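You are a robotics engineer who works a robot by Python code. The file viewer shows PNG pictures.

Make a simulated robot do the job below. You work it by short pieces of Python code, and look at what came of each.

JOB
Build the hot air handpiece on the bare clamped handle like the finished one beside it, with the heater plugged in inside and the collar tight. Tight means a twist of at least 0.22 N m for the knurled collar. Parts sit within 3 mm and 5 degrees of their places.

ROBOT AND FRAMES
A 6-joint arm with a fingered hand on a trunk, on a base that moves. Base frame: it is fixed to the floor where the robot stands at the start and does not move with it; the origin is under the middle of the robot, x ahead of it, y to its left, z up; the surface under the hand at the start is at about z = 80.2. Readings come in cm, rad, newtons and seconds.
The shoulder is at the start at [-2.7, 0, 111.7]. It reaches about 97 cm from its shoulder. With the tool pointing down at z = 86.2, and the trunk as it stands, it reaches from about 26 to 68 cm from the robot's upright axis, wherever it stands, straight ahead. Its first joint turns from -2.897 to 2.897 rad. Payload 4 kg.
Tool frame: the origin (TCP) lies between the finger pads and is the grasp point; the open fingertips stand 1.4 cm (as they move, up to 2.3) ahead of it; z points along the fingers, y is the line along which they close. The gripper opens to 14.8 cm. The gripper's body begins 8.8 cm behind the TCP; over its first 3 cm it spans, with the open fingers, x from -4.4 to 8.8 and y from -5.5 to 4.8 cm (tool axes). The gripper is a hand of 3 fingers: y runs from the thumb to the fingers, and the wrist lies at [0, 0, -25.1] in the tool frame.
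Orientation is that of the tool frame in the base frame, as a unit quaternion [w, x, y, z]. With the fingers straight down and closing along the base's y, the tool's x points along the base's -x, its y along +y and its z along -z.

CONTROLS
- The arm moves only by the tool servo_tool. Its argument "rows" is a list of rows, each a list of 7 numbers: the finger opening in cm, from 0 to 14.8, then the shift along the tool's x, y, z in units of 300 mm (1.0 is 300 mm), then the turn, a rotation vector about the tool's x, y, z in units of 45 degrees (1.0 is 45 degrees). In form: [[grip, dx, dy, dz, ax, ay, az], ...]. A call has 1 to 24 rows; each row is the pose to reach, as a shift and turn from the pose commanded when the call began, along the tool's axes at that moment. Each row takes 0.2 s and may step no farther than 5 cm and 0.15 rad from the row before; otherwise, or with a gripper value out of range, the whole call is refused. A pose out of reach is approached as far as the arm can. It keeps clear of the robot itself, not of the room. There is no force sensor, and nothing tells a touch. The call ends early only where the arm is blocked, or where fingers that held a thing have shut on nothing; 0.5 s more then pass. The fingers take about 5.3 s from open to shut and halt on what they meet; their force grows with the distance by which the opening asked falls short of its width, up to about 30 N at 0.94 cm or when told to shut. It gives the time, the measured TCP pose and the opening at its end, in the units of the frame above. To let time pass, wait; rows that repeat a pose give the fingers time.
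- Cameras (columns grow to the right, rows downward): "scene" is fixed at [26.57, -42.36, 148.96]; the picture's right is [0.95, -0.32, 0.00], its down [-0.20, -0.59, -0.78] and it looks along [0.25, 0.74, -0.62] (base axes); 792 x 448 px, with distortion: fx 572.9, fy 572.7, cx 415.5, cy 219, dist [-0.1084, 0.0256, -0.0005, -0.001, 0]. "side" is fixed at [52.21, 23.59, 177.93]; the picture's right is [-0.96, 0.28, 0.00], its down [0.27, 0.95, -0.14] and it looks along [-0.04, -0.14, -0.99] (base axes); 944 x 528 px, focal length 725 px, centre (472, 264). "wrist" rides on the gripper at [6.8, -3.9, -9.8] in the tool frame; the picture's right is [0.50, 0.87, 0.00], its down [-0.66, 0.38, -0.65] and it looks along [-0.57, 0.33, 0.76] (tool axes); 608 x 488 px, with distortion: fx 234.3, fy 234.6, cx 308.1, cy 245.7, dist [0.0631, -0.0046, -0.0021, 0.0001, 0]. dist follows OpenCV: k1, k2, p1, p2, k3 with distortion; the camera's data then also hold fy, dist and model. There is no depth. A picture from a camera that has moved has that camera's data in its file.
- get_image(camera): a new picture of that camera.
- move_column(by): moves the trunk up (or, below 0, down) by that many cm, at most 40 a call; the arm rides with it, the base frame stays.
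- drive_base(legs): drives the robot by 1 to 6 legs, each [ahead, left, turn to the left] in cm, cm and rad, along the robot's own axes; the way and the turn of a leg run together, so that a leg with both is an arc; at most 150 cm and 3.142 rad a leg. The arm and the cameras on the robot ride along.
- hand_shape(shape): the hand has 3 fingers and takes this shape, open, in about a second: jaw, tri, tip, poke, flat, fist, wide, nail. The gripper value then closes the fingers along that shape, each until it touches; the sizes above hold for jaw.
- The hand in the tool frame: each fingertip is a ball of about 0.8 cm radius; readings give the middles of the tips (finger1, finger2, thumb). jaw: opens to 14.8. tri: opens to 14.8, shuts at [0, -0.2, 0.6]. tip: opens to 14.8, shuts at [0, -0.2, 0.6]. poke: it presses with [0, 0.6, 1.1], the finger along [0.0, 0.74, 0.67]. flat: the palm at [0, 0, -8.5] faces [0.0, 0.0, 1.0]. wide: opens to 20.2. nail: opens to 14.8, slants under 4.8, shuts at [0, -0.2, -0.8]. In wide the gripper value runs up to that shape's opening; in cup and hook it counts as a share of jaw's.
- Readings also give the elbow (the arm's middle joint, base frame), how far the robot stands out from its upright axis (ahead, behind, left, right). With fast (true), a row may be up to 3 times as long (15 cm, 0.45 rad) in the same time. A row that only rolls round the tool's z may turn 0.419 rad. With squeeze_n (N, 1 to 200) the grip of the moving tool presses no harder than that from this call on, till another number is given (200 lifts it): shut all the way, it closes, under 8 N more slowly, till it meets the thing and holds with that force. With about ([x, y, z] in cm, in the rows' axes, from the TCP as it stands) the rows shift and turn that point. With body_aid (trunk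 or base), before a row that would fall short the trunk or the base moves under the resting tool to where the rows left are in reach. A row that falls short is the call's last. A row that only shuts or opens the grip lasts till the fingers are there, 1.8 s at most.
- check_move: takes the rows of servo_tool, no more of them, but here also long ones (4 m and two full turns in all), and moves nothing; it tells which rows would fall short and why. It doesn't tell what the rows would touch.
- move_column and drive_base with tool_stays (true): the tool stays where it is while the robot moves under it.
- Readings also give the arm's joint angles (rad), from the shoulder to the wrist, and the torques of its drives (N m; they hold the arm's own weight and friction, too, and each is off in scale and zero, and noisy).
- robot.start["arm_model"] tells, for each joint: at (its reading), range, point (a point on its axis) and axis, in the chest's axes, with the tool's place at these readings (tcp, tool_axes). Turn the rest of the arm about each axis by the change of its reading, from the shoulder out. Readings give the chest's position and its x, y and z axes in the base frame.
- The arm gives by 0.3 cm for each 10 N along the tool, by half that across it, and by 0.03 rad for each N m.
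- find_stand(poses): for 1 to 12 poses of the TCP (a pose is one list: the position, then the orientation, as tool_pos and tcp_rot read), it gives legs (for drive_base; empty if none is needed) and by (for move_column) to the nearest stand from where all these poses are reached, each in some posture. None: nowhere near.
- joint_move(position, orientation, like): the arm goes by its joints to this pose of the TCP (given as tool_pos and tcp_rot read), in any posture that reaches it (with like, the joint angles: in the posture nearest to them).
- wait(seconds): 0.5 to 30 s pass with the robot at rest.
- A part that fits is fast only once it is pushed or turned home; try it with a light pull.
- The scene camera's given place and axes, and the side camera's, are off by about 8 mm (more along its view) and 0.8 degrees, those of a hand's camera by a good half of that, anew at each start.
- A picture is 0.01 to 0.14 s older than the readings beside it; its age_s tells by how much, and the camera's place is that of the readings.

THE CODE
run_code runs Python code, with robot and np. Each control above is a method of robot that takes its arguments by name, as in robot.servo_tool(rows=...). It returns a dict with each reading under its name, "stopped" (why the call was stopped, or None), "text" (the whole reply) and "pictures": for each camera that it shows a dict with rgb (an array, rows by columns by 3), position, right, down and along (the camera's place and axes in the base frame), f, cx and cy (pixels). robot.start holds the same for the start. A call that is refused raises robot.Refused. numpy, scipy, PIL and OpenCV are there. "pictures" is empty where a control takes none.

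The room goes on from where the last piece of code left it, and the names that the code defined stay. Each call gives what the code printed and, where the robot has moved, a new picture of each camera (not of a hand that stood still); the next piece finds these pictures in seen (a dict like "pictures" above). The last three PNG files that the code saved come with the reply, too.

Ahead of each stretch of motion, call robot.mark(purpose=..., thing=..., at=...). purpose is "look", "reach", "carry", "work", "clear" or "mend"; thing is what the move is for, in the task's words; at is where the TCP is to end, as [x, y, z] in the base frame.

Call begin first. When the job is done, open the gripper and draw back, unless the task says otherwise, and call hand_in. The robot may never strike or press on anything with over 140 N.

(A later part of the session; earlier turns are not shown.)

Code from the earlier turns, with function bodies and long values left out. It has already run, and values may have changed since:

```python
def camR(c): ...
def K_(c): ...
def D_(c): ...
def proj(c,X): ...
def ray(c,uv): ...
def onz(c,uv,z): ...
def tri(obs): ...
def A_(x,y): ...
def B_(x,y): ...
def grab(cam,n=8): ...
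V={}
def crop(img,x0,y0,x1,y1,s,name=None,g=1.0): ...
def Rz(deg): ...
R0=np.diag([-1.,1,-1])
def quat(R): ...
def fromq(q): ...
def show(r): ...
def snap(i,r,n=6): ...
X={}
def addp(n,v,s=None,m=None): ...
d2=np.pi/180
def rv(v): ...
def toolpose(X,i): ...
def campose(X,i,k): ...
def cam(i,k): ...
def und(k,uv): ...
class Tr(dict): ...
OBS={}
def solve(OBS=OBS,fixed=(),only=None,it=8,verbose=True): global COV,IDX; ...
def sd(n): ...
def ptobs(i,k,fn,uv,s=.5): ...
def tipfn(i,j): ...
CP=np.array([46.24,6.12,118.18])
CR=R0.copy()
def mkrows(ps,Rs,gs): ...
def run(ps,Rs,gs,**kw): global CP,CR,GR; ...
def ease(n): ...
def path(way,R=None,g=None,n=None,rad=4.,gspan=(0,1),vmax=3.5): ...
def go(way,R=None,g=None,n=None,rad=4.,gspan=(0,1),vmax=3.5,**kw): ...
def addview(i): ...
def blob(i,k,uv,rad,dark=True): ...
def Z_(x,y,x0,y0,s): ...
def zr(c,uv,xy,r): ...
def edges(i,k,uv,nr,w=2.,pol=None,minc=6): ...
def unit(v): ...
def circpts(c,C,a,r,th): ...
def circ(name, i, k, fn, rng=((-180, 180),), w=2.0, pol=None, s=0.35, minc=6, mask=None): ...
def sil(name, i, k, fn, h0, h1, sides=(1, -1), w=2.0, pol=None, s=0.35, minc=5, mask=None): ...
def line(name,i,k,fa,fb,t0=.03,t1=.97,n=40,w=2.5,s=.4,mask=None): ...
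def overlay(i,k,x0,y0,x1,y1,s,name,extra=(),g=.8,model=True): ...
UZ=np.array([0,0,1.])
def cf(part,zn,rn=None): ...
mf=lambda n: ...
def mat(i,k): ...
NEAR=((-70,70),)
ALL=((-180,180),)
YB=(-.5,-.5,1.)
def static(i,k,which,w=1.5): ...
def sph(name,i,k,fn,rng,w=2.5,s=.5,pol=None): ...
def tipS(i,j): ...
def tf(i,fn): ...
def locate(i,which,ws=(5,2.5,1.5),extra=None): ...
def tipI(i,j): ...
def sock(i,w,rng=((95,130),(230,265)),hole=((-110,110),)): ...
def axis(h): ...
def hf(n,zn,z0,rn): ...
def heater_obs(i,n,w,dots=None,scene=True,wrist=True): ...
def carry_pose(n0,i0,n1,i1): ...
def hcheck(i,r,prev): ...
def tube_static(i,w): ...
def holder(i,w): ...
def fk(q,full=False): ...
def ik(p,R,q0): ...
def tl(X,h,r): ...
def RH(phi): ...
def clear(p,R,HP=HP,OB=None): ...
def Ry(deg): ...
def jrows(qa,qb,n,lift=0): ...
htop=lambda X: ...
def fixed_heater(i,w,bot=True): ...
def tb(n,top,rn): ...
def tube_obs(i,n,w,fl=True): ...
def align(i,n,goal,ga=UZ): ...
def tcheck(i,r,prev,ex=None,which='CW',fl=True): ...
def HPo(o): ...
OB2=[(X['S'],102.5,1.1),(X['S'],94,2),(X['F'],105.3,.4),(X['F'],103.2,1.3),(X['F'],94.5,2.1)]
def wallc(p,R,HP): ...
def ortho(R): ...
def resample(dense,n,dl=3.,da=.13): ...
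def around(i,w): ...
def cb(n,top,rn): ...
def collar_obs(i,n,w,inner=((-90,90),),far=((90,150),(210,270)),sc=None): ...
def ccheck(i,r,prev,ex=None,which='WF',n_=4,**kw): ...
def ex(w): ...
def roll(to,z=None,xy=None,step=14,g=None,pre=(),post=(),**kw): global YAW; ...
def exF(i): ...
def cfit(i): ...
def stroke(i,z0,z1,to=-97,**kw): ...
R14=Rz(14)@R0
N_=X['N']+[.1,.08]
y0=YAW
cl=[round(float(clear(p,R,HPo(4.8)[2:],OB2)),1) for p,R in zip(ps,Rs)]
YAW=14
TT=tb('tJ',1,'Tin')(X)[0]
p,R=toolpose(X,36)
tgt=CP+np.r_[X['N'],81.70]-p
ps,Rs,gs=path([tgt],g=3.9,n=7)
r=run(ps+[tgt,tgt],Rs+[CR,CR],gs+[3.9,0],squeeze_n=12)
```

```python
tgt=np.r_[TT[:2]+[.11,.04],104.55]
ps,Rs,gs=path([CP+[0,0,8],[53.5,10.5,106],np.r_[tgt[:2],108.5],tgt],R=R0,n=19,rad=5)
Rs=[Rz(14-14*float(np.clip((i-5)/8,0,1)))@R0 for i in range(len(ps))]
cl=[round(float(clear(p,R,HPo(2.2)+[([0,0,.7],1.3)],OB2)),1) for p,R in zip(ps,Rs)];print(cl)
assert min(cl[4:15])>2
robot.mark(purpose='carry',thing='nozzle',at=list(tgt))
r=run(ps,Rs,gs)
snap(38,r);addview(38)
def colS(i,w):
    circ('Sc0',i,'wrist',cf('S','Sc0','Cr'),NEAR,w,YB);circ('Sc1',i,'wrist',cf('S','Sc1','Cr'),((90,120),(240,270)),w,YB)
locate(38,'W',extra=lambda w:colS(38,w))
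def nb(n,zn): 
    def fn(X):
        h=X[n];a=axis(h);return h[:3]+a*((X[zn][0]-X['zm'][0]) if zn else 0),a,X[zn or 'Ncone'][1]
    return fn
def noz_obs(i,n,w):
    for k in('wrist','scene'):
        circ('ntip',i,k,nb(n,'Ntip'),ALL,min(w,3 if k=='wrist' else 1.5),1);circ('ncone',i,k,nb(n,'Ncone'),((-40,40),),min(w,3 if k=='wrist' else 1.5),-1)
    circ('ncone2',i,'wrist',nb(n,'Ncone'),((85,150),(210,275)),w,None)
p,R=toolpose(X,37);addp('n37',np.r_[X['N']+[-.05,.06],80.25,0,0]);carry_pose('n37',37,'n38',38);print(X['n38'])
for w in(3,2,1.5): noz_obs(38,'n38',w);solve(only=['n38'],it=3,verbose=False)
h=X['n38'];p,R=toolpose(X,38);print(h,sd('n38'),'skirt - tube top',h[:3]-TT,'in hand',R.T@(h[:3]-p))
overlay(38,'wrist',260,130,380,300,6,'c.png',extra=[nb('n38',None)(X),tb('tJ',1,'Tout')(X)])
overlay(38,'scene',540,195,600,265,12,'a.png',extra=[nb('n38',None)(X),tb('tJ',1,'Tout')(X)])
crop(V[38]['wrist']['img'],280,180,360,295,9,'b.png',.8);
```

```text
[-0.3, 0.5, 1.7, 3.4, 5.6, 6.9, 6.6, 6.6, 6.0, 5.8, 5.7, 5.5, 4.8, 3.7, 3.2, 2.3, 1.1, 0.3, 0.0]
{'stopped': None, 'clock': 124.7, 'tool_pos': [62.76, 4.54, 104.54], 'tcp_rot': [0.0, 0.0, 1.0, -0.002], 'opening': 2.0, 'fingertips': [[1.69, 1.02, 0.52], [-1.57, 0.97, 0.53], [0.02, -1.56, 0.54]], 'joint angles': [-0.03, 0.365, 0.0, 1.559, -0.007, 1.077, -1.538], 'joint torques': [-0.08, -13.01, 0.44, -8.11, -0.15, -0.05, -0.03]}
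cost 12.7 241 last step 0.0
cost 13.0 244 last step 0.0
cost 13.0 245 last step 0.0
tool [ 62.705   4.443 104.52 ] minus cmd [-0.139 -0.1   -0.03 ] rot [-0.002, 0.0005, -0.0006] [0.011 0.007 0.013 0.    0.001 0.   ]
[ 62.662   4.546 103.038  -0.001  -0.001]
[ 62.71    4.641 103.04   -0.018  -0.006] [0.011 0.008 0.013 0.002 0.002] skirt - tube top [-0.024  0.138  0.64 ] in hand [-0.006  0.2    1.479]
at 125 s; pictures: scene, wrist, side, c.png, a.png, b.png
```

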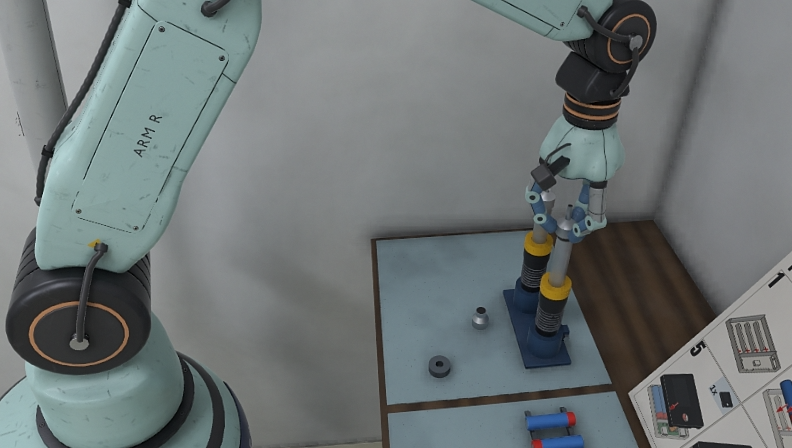

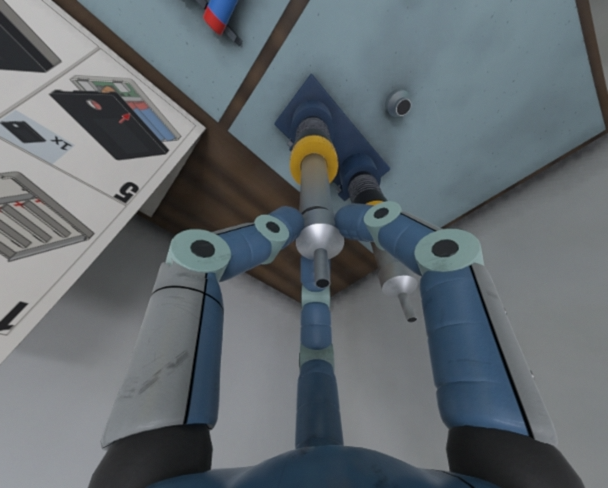

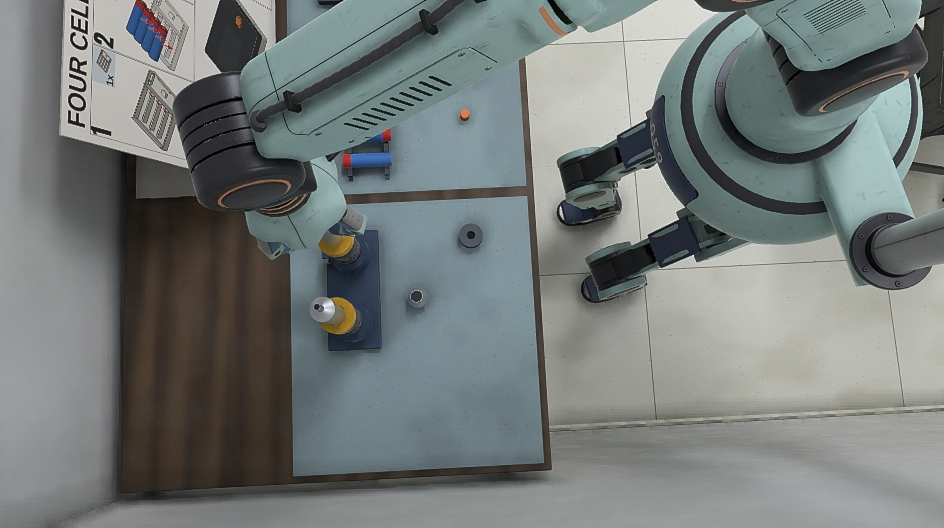

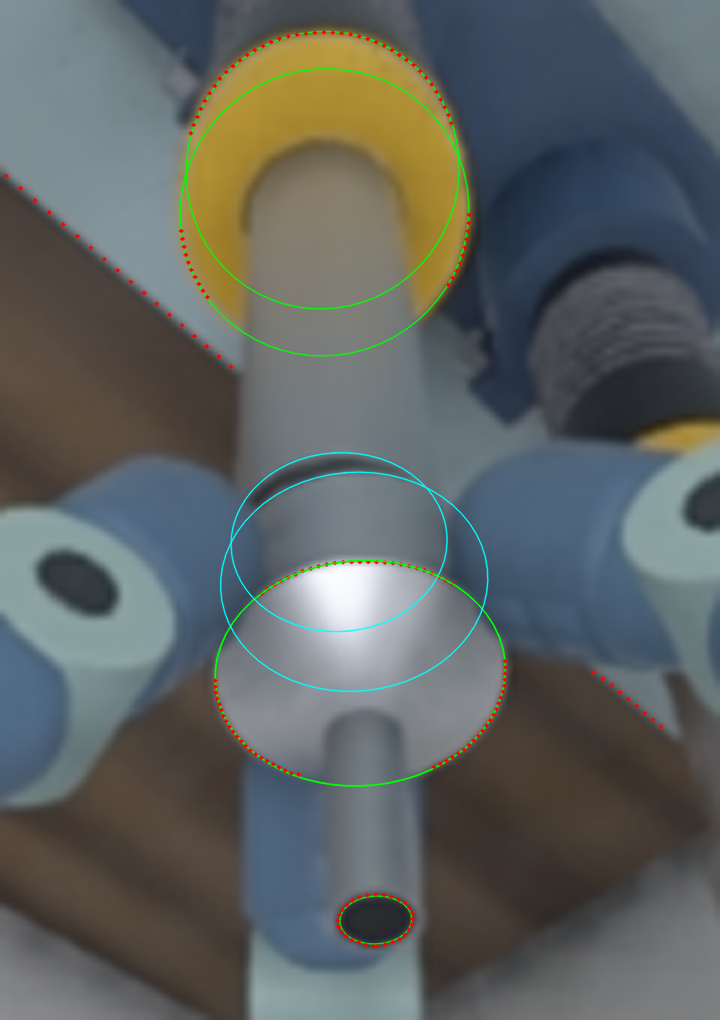

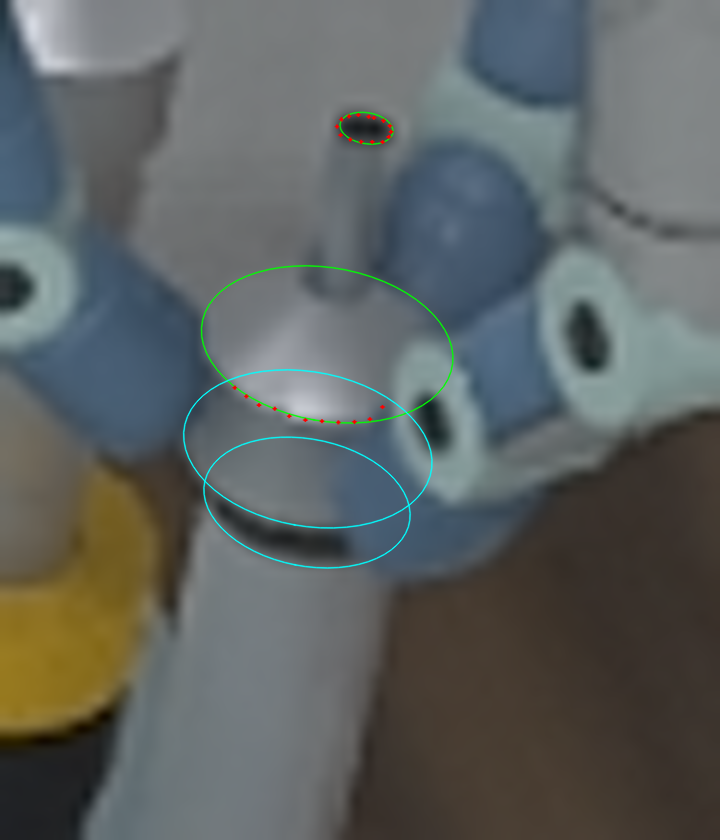

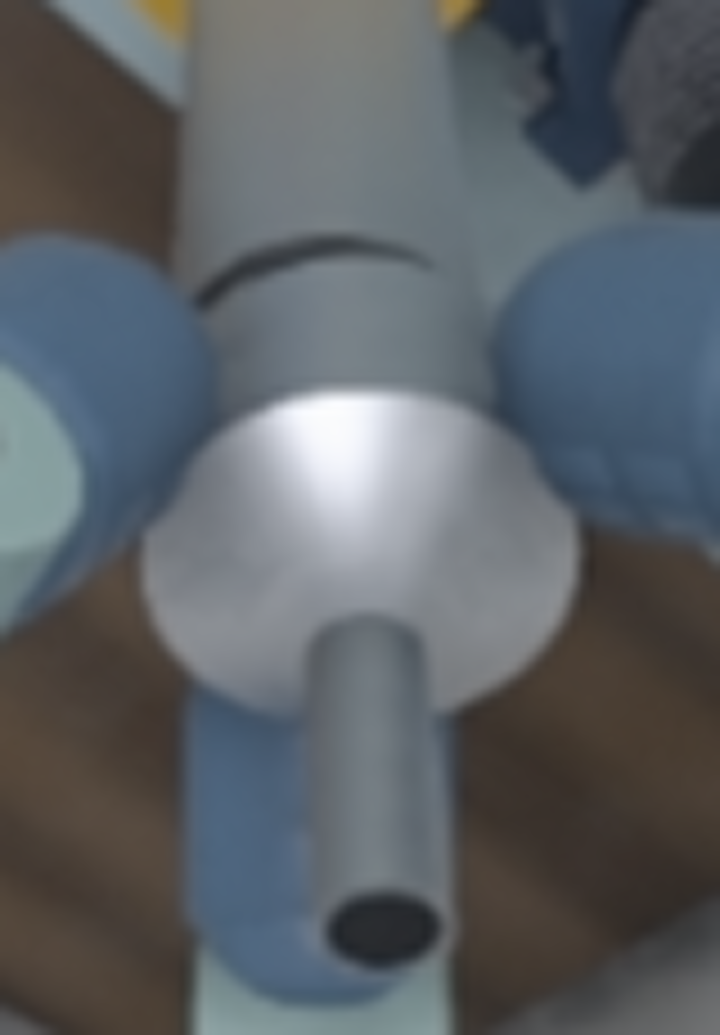

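```python
tgt,Rn=align(38,'n38',TT+[-.02,.015,.06],unit([-.006,-.002,1]))
robot.mark(purpose='carry',thing='nozzle',at=list(tgt))
r=go([tgt],R=Rn,n=2)
def ncheck(i,r,prev):
    snap(i,r,4);addview(i);locate(i,'W',extra=lambda w:colS(i,w))
    n='n%d'%i;carry_pose('n%d'%prev,prev,n,i);print('pred',X[n])
    for w in(3,2,1.5): noz_obs(i,n,w);solve(only=[n],it=3,verbose=False)
    h=X[n];p,R=toolpose(X,i);print(h,'skirt - tube top',h[:3]-TT,'in hand',R.T@(h[:3]-p),'tip above finished',nb(n,'Ntip')(X)[0][2]-X['Ftip'][0])
    overlay(i,'wrist',270,170,370,310,6,'c.png',model=False);crop(V[i]['scene']['img'],530,170,610,270,9,'a.png',.8)
ncheck(39,r,38)
```

```text
{'stopped': None, 'clock': 125.4, 'tool_pos': [62.75, 4.43, 103.78], 'tcp_rot': [-0.005, 0.0, 1.0, 0.0], 'opening': 2.0, 'fingertips': [[1.69, 1.02, 0.52], [-1.5, 0.97, 0.61], [0.02, -1.56, 0.54]], 'joint angles': [-0.026, 0.375, 0.0, 1.562, -0.003, 1.072, -1.543], 'joint torques': [-0.12, -13.24, 0.44, -7.65, -0.12, -0.03, -0.02]}
cost 12.5 241 last step 0.0
cost 12.9 247 last step 0.0
cost 12.9 248 last step 0.0
tool [ 62.669   4.351 103.871] minus cmd [-0.196 -0.075 -0.1  ] rot [0.0041, -0.0033, -0.0008] [0.01  0.007 0.012 0.    0.001 0.   ]
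pred [ 62.663   4.552 102.392  -0.01   -0.008]
[ 62.661   4.563 102.392  -0.01   -0.008] skirt - tube top [-0.073  0.06  -0.009] in hand [-0.004  0.211  1.479] tip above finished 1.3920615797189555
at 126 s; pictures: scene, wrist, side, c.png, a.png
```

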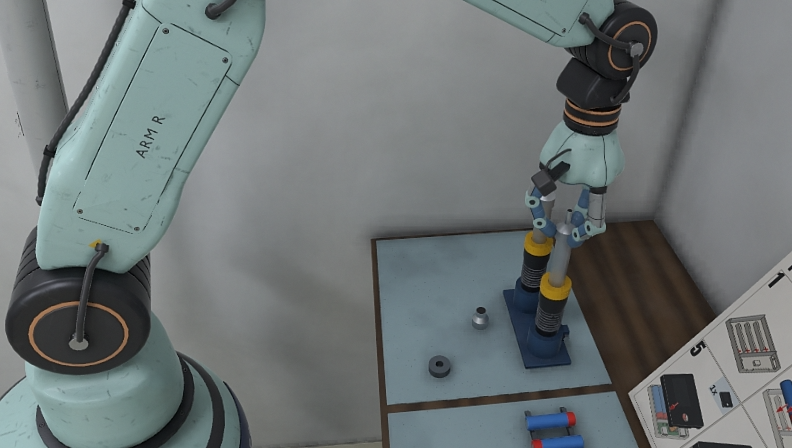

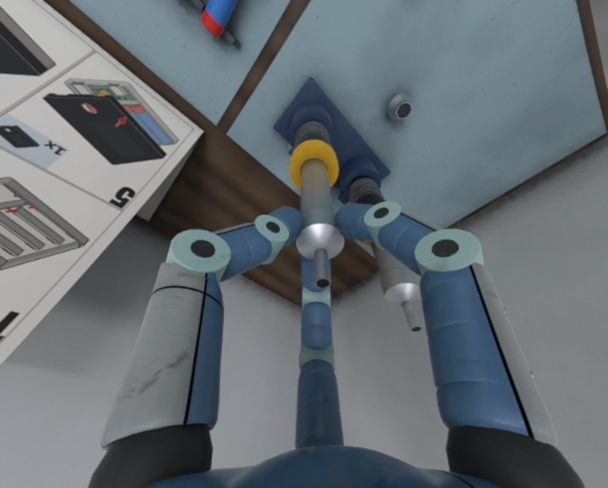

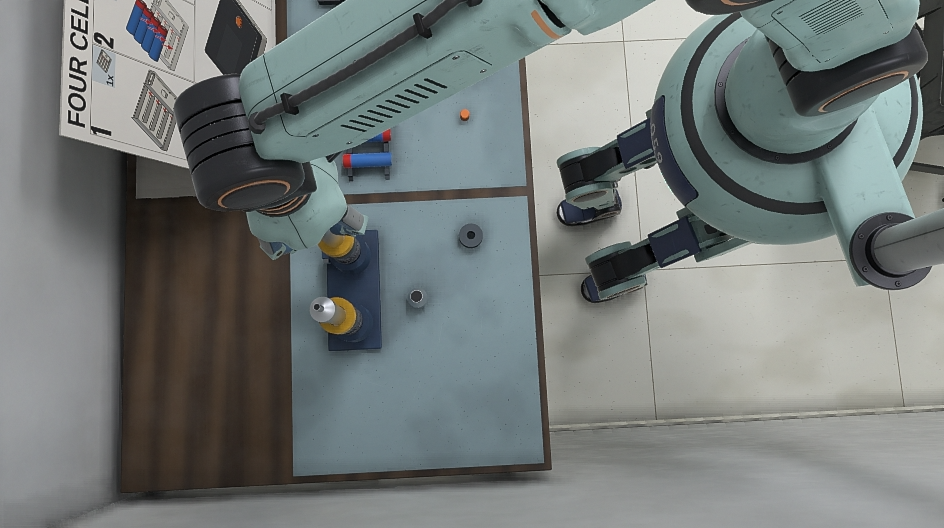

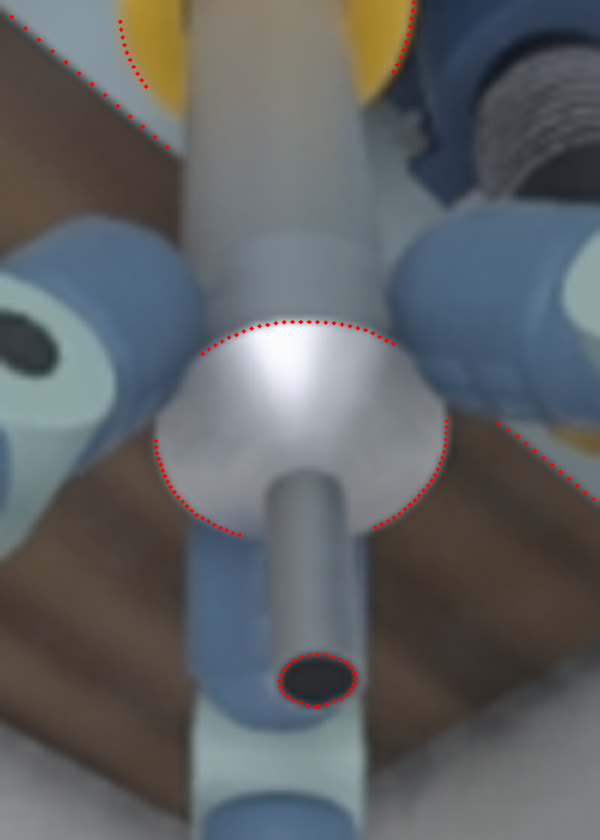

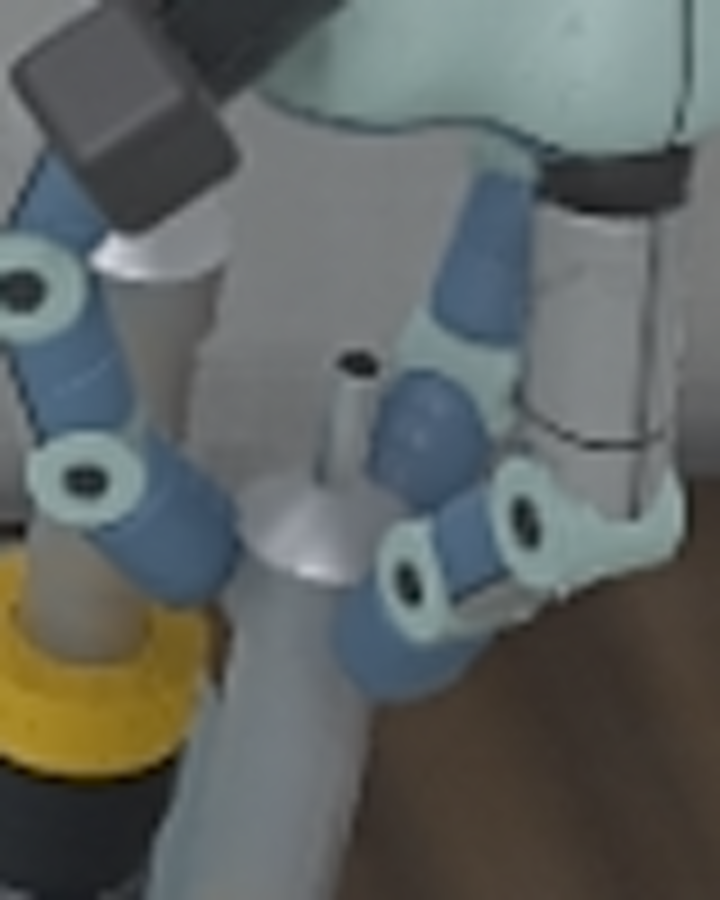

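```python
d=np.array([.04,-.035,0]);tgt=CP+d+[0,0,-.75]
robot.mark(purpose='work',thing='nozzle',at=list(tgt))
r=run([CP+d+[0,0,-z] for z in(.05,.25,.5,.75)],[CR]*4,[0]*4,squeeze_n=16)
ncheck(40,r,39)
```

```text
{'stopped': None, 'clock': 126.7, 'tool_pos': [62.85, 4.33, 103.36], 'tcp_rot': [-0.004, 0.0, 1.0, 0.0], 'opening': 2.08, 'fingertips': [[1.69, 1.02, 0.52], [-1.46, 0.86, 0.47], [0.0, -1.64, 0.42]], 'joint angles': [-0.026, 0.384, 0.0, 1.564, -0.003, 1.061, -1.543], 'joint torques': [0.08, -11.91, 0.5, -6.71, -0.11, -0.12, -0.06]}
cost 11.4 233 last step 0.0
cost 11.7 237 last step 0.0
cost 11.8 238 last step 0.0
tool [ 62.796   4.304 103.373] minus cmd [-0.109 -0.087  0.152] rot [0.0041, -0.0042, -0.0009] [0.01  0.007 0.012 0.    0.001 0.   ]
pred [ 62.79    4.516 101.893  -0.011  -0.008]
[ 62.757   4.53  101.97   -0.024   0.002] skirt - tube top [ 0.023  0.028 -0.431] in hand [0.029 0.226 1.403] tip above finished 0.9692388048956815
at 127 s; pictures: scene, wrist, side, c.png, a.png
```

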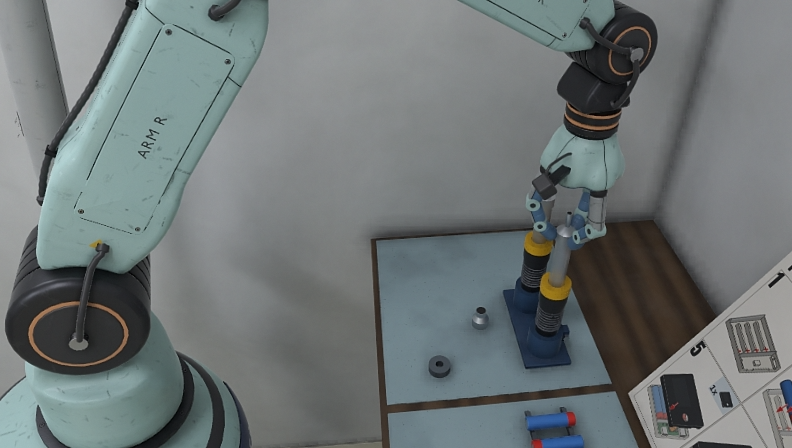

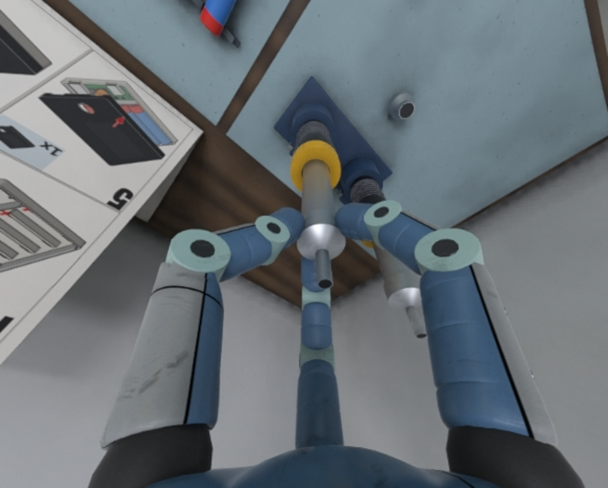

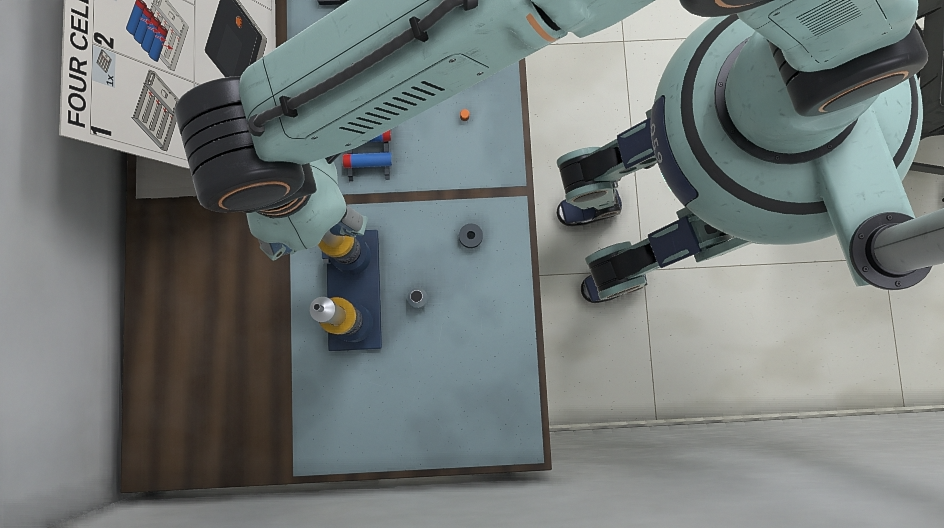

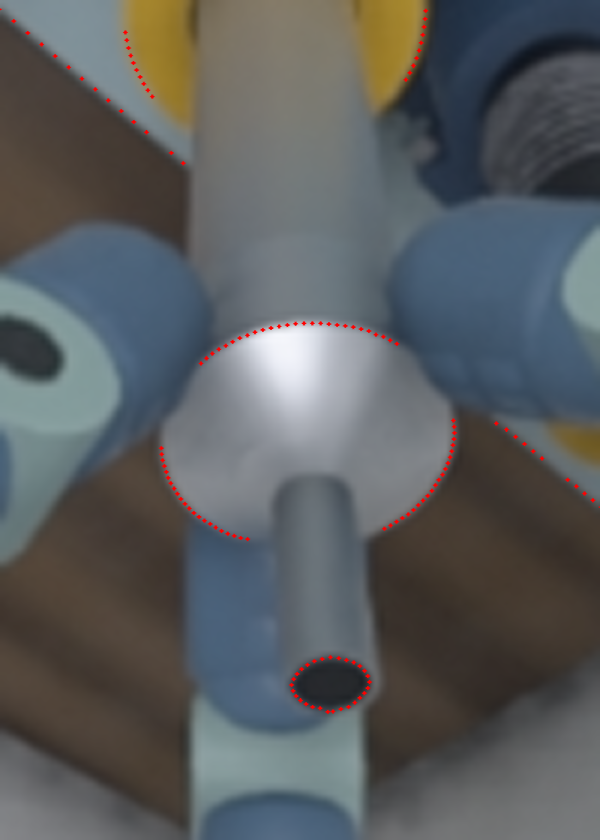

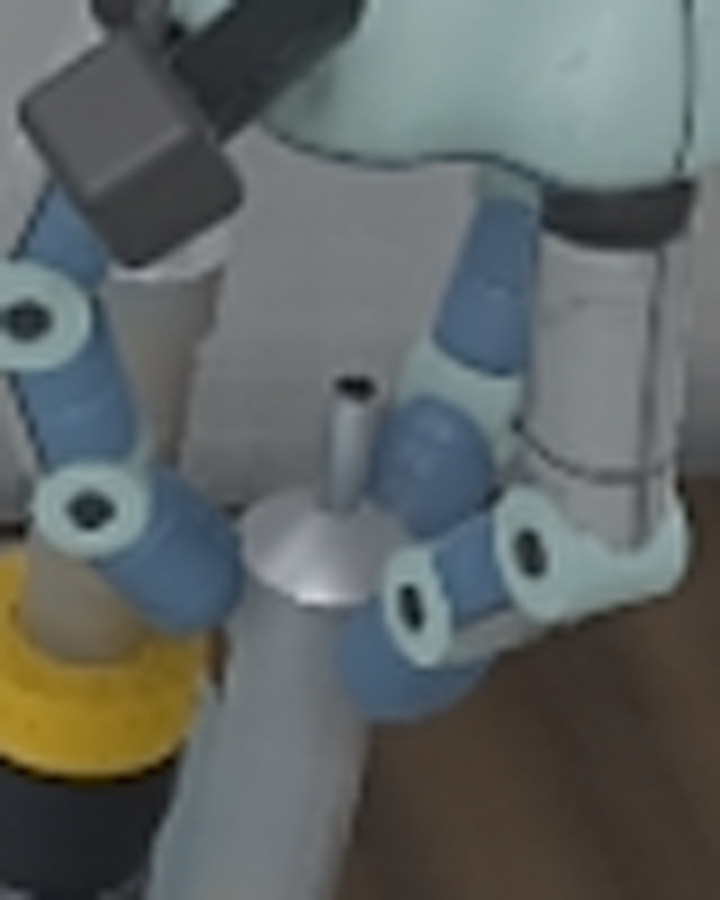

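```python
d=np.array([-.01,0,0]);tgt=CP+d+[0,0,-1.45]
robot.mark(purpose='work',thing='nozzle',at=list(tgt))
r=run([CP+d+[0,0,-z] for z in(.15,.45,.75,1.05,1.3,1.45)],[CR]*6,[0]*6,squeeze_n=24)
ncheck(41,r,40)
```

```text
{'stopped': None, 'clock': 128.2, 'tool_pos': [62.79, 4.3, 102.22], 'tcp_rot': [-0.002, 0.0, 1.0, 0.0], 'opening': 2.1, 'fingertips': [[1.58, 1.08, 0.46], [-1.5, 0.76, 0.58], [0.02, -1.5, 0.47]], 'joint angles': [-0.026, 0.396, 0.0, 1.578, -0.003, 1.033, -1.543], 'joint torques': [-0.96, -8.51, 0.4, -3.57, 0.31, -0.32, -0.02]}
cost 9.9 209 last step 0.0
cost 9.6 210 last step 0.0
cost 9.6 211 last step 0.0
tool [ 62.784   4.302 102.291] minus cmd [-0.111 -0.089  0.52 ] rot [0.0042, -0.0068, -0.0008] [0.009 0.006 0.012 0.    0.001 0.001]
pred [ 62.749   4.528 100.888  -0.026   0.002]
[ 62.771   4.54  101.     -0.011  -0.008] skirt - tube top [ 0.037  0.037 -1.4  ] in hand [0.007 0.238 1.291] tip above finished 0.0006744136071574758
at 128 s; pictures: scene, wrist, side, c.png, a.png
```

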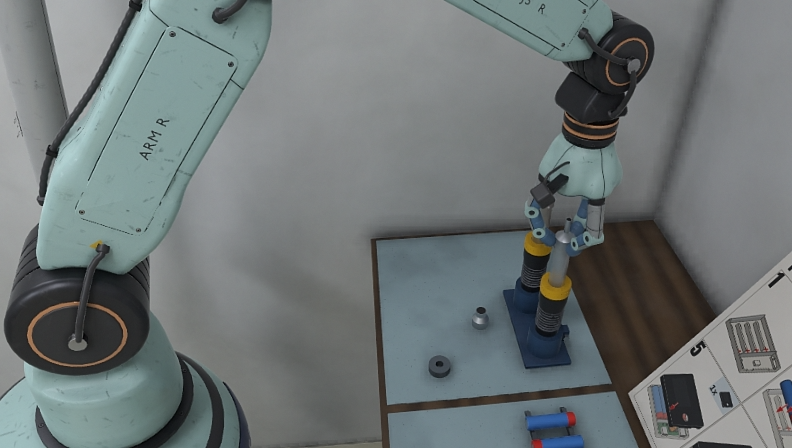

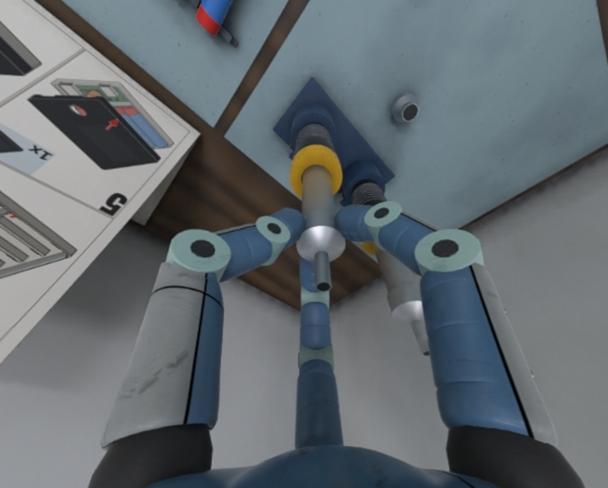

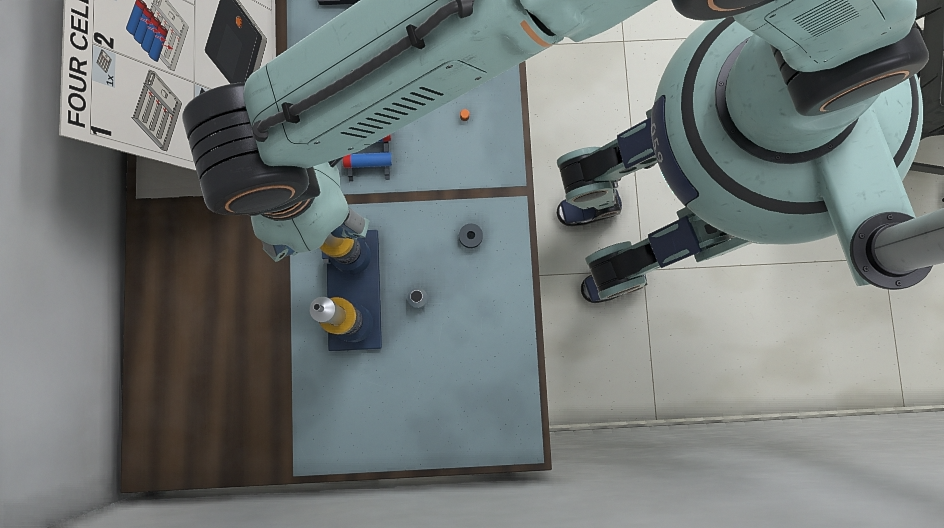

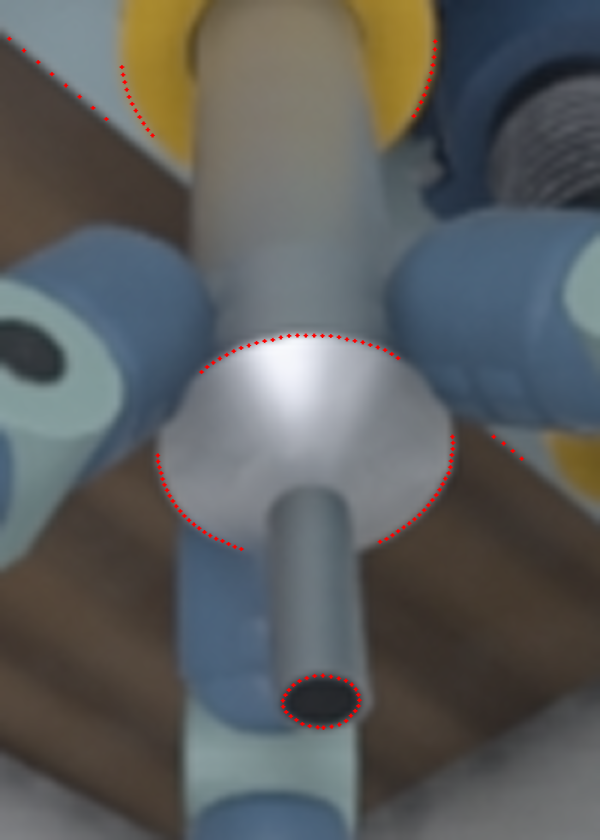

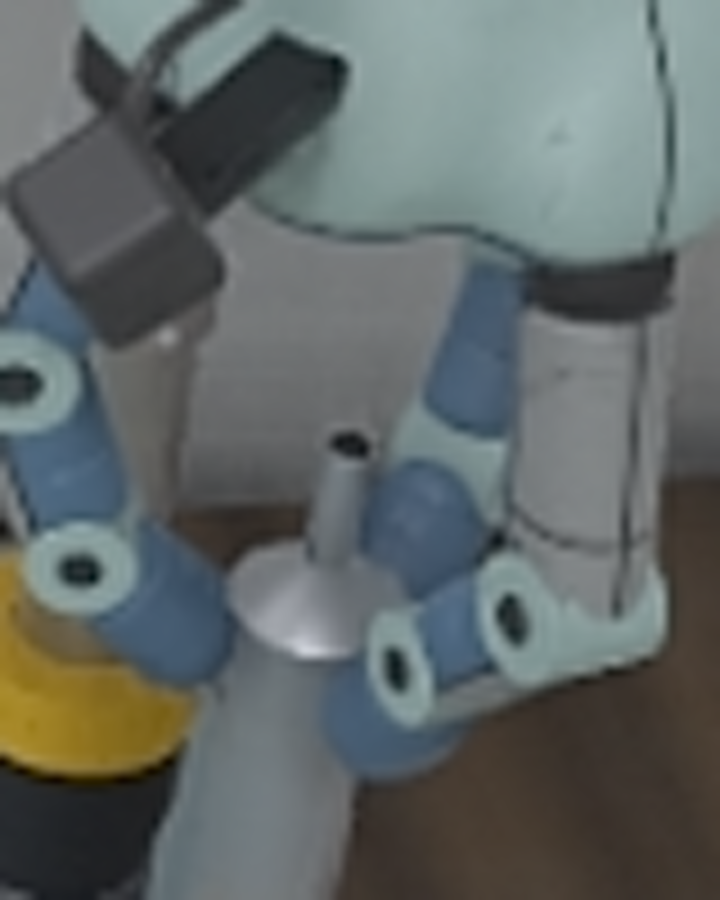

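```python
tgt=CP+[0,0,.70]
robot.mark(purpose='work',thing='nozzle',at=list(tgt))
r=run([CP+[0,0,.4],CP+[0,0,.6],tgt],[CR]*3,[0]*3,squeeze_n=14)
ncheck(42,r,41)
```

```text
{'stopped': None, 'clock': 129.3, 'tool_pos': [62.75, 4.43, 102.46], 'tcp_rot': [-0.005, 0.001, 1.0, 0.0], 'opening': 2.06, 'fingertips': [[1.7, 1.06, 0.53], [-1.51, 0.85, 0.49], [-0.06, -1.61, 0.61]], 'joint angles': [-0.026, 0.393, 0.0, 1.574, -0.003, 1.04, -1.541], 'joint torques': [-0.76, -14.03, 0.4, -8.56, 0.12, -0.31, -0.07]}
cost 11.5 216 last step 0.0
cost 11.8 217 last step 0.0
cost 11.9 218 last step 0.0
tool [ 62.781   4.33  102.45 ] minus cmd [-0.114 -0.06  -0.021] rot [0.0036, -0.0032, -0.0019] [0.009 0.006 0.012 0.    0.001 0.001]
pred [ 62.763   4.568 101.159  -0.008  -0.008]
[ 62.768   4.535 101.008  -0.012  -0.01 ] skirt - tube top [ 0.034  0.032 -1.393] in hand [0.001 0.205 1.442] tip above finished 0.00836962378463113
at 129 s; pictures: scene, wrist, side, c.png, a.png
```

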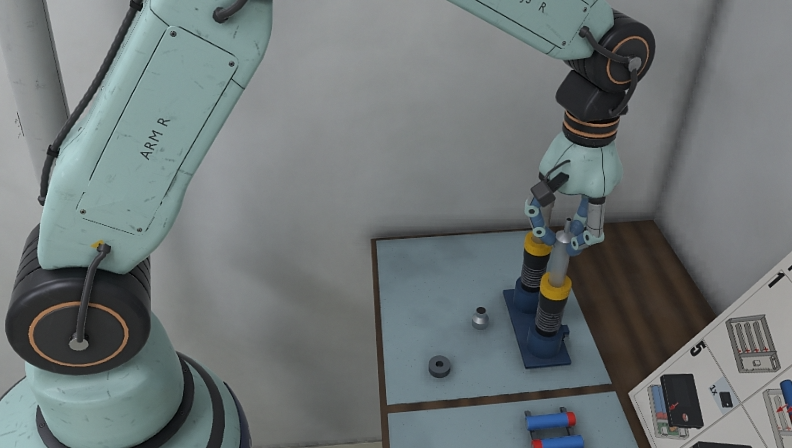

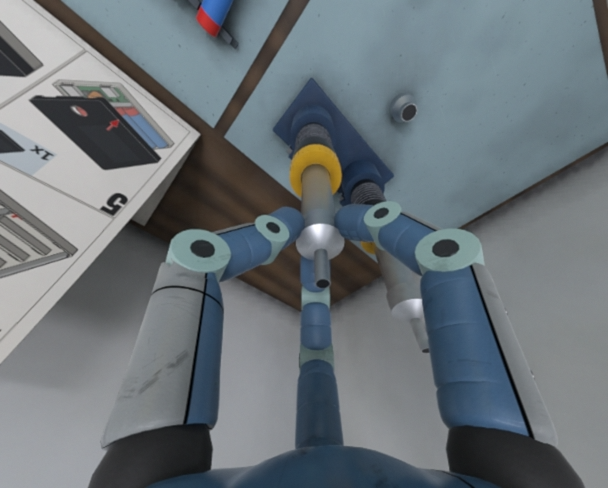

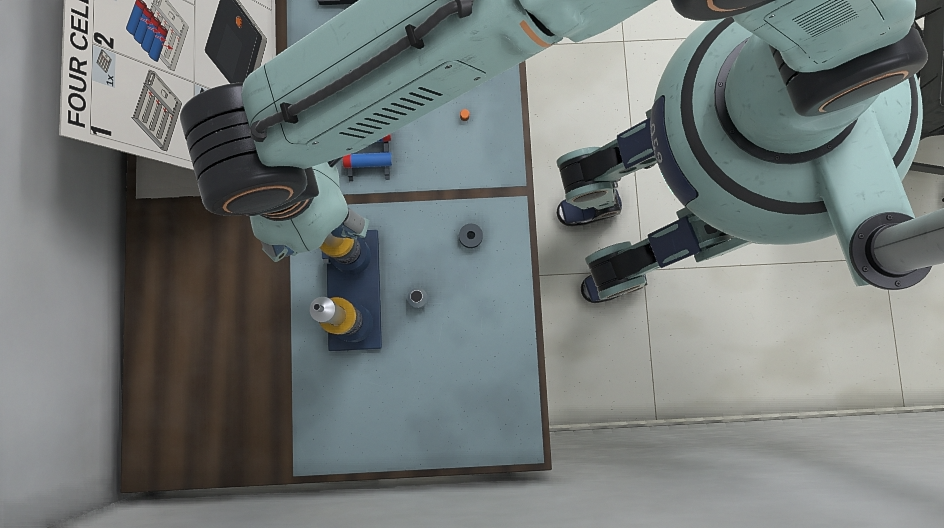

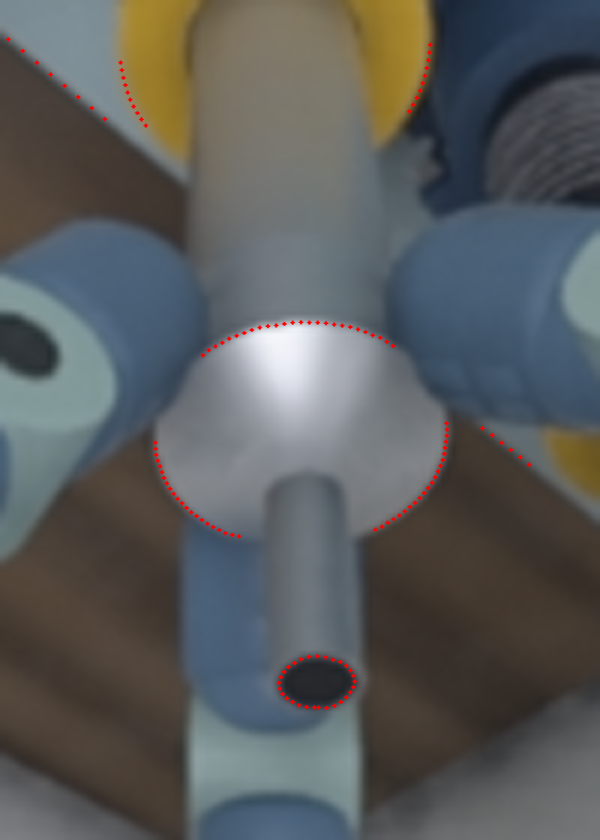

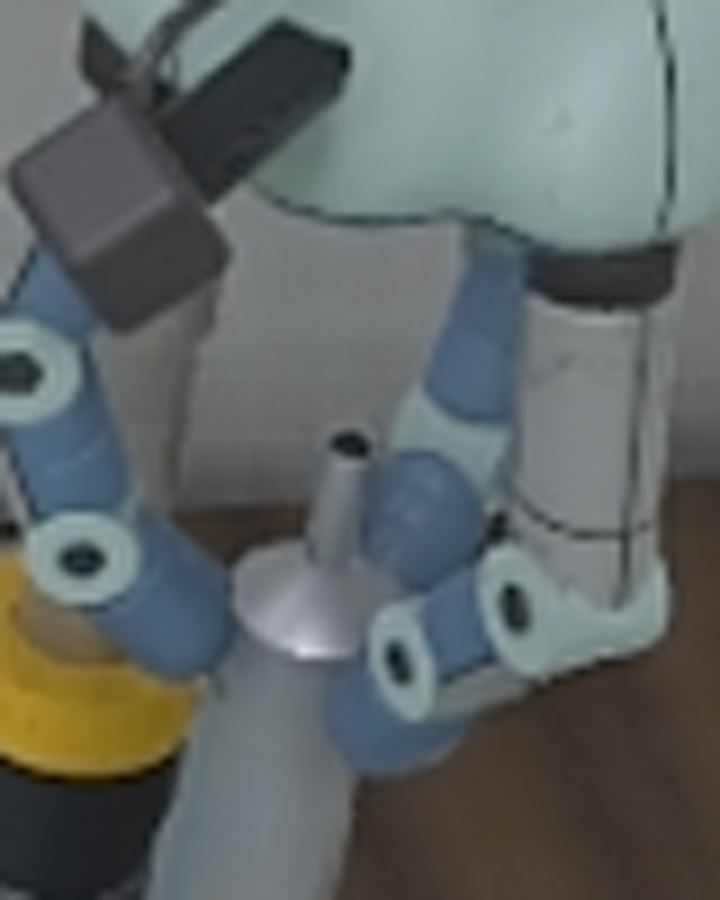

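```python
tgt=CP+[0,0,.09]
robot.mark(purpose='work',thing='nozzle',at=list(tgt))
r=run([tgt],[CR],[0])
ncheck(43,r,42)
```

```text
{'stopped': None, 'clock': 129.7, 'tool_pos': [62.75, 4.43, 102.48], 'tcp_rot': [-0.004, 0.001, 1.0, 0.0], 'opening': 2.05, 'fingertips': [[1.7, 1.06, 0.53], [-1.62, 0.88, 0.44], [-0.06, -1.61, 0.61]], 'joint angles': [-0.026, 0.393, 0.0, 1.576, -0.003, 1.04, -1.541], 'joint torques': [-0.1, -14.52, 0.47, -8.97, 0.12, -0.14, -0.1]}
cost 11.9 217 last step 0.0
cost 11.7 218 last step 0.0
cost 11.7 218 last step 0.0
tool [ 62.784   4.331 102.464] minus cmd [-0.111 -0.06  -0.097] rot [0.0037, -0.0035, -0.0016] [0.009 0.006 0.012 0.    0.001 0.001]
pred [ 62.771   4.536 101.022  -0.013  -0.01 ]
[ 62.768   4.533 101.004  -0.011  -0.01 ] skirt - tube top [ 0.034  0.03  -1.397] in hand [0.004 0.201 1.46 ] tip above finished 0.003973294178052811
at 130 s; pictures: scene, wrist, side, c.png, a.png
```

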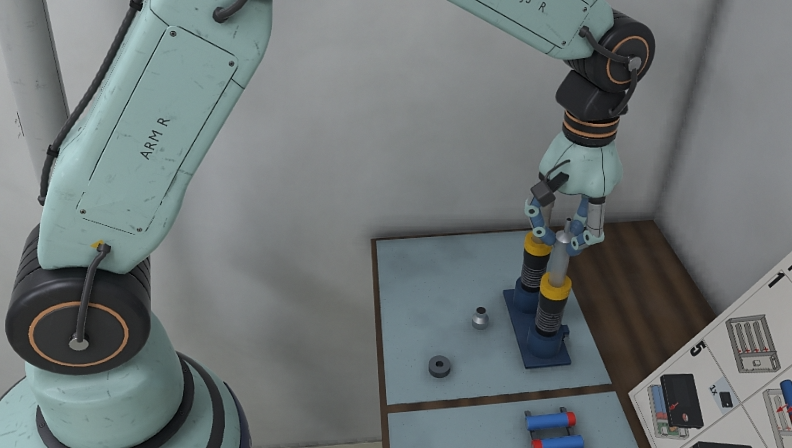

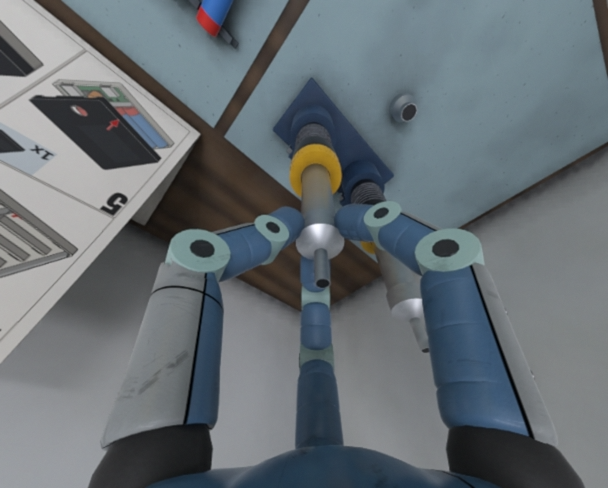

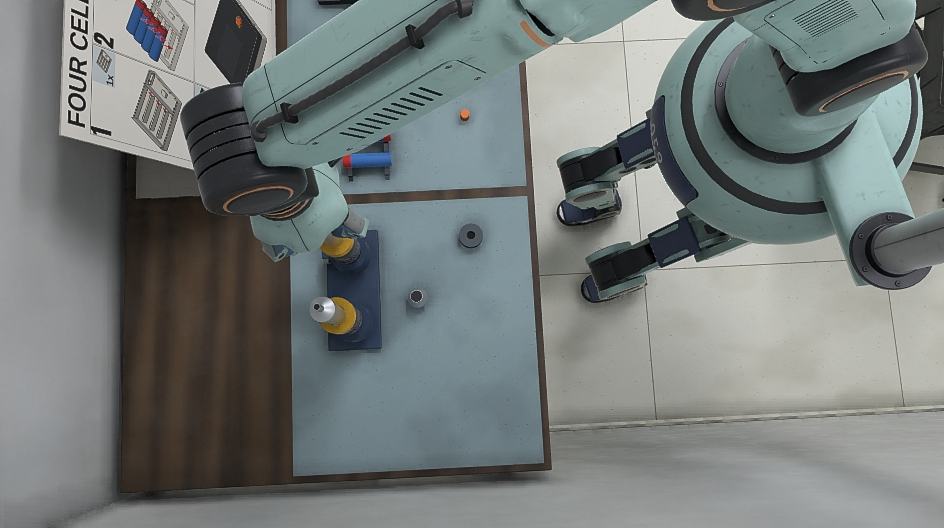

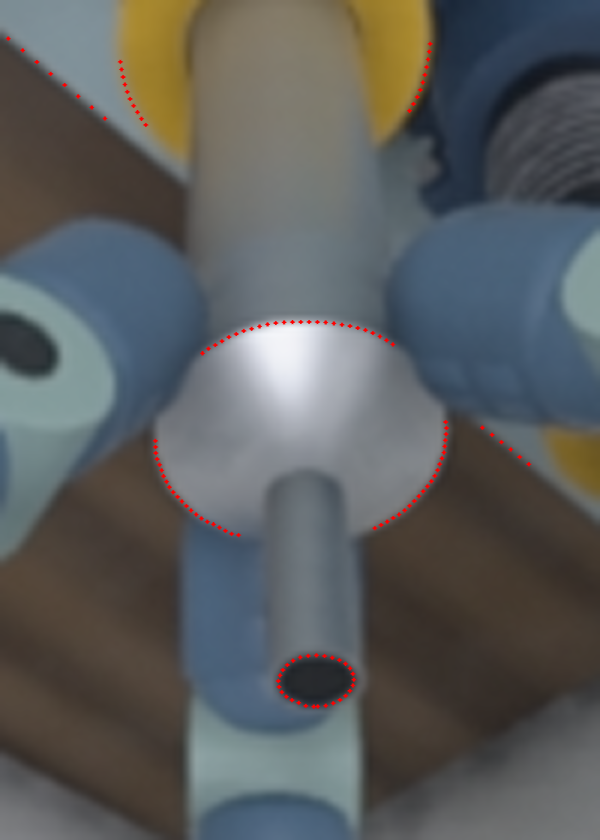

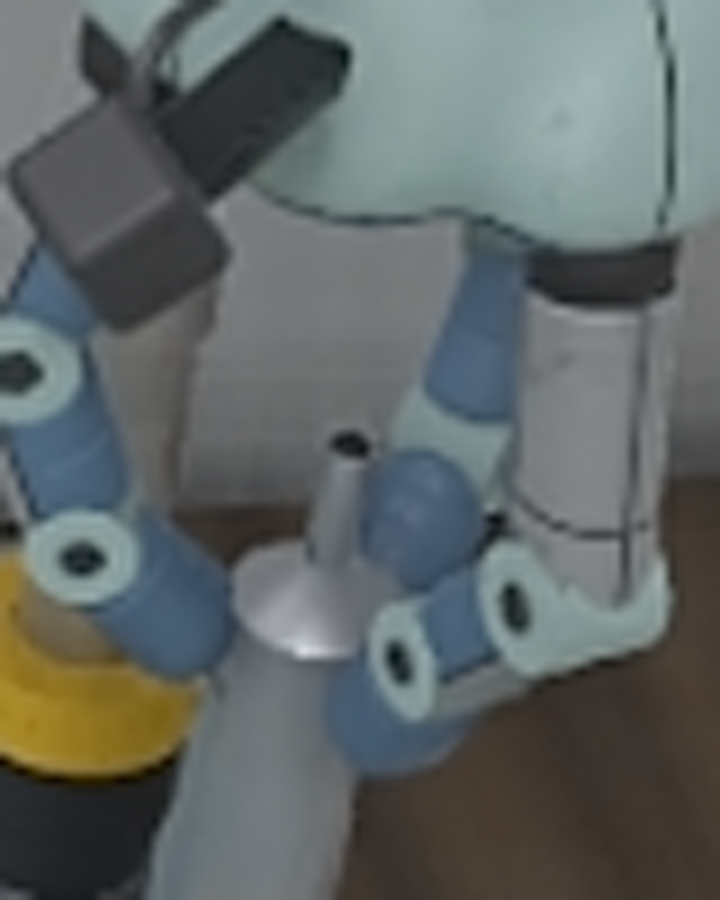

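```python
end=[50,4.4,117]
robot.mark(purpose='clear',thing='hot air handpiece',at=end)
ps,Rs,_=path([[CP[0],CP[1],112.5],end],R=R0,n=14,rad=4)
gs=list(np.linspace(5.0,12,14))
r=run([CP]+ps,[CR]+Rs,[4.5]+gs)
snap(44,r);addview(44)
addp('n44',X['n43'].copy(),np.array([.3,.3,.3,.05,.05]))
locate(44,'WF',extra=lambda w:holder(44,w))
for w in(2,1.5):
    for k in('wrist','scene','side'):
        circ('ntip',44,k,nb('n44','Ntip'),ALL,1.5,1);circ('ncone',44,k,nb('n44','Ncone'),NEAR,1.5,-1)
    solve(only=['n44'],it=3,verbose=False)
h=X['n44'];print('nozzle off the handle axis',h[:2]-X['S'],'tilt deg',np.hypot(*h[3:])/d2,'tip vs finished',nb('n44','Ntip')(X)[0][2]-X['Ftip'][0])
circ('Sc0',44,'scene',cf('S','Sc0','Cr'),NEAR,1.5,YB);print('collar edge residual px',OBS['c',44,'scene','Sc0'](X)[0].mean())
crop(V[44]['scene']['img'],410,165,610,390,5,'a.png',.8);crop(V[44]['side']['img'],290,195,500,365,5,'b.png',.8);crop(V[44]['wrist']['img'],220,110,360,290,6,'c.png',.8);
```

```text
{'stopped': None, 'clock': 134.0, 'tool_pos': [49.97, 4.44, 116.97], 'tcp_rot': [0.0, 0.001, 1.0, 0.0], 'opening': 11.79, 'fingertips': [[5.78, 3.45, 0.62], [-5.81, 3.34, 0.67], [0.05, -6.69, 0.63]], 'joint angles': [-0.038, -0.061, 0.0, 1.792, -0.005, 1.269, -1.531], 'joint torques': [0.02, -7.27, 0.48, -8.64, -0.12, 0.04, -0.04]}
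cost 46.9 332 last step 0.0001
cost 25.7 323 last step 0.0
cost 21.9 321 last step 0.0
tool [ 49.966   4.376 117.013] minus cmd [-0.034 -0.024  0.013] rot [0.0008, -0.0001, -0.0013] [0.027 0.02  0.013 0.001 0.001 0.   ]
nozzle off the handle axis [0.046 0.08 ] tilt deg 0.5860676625027865 tip vs finished -0.00815785185345419
collar edge residual px -0.09208002579621279
at 134 s; pictures: scene, wrist, side, a.png, b.png, c.png
```

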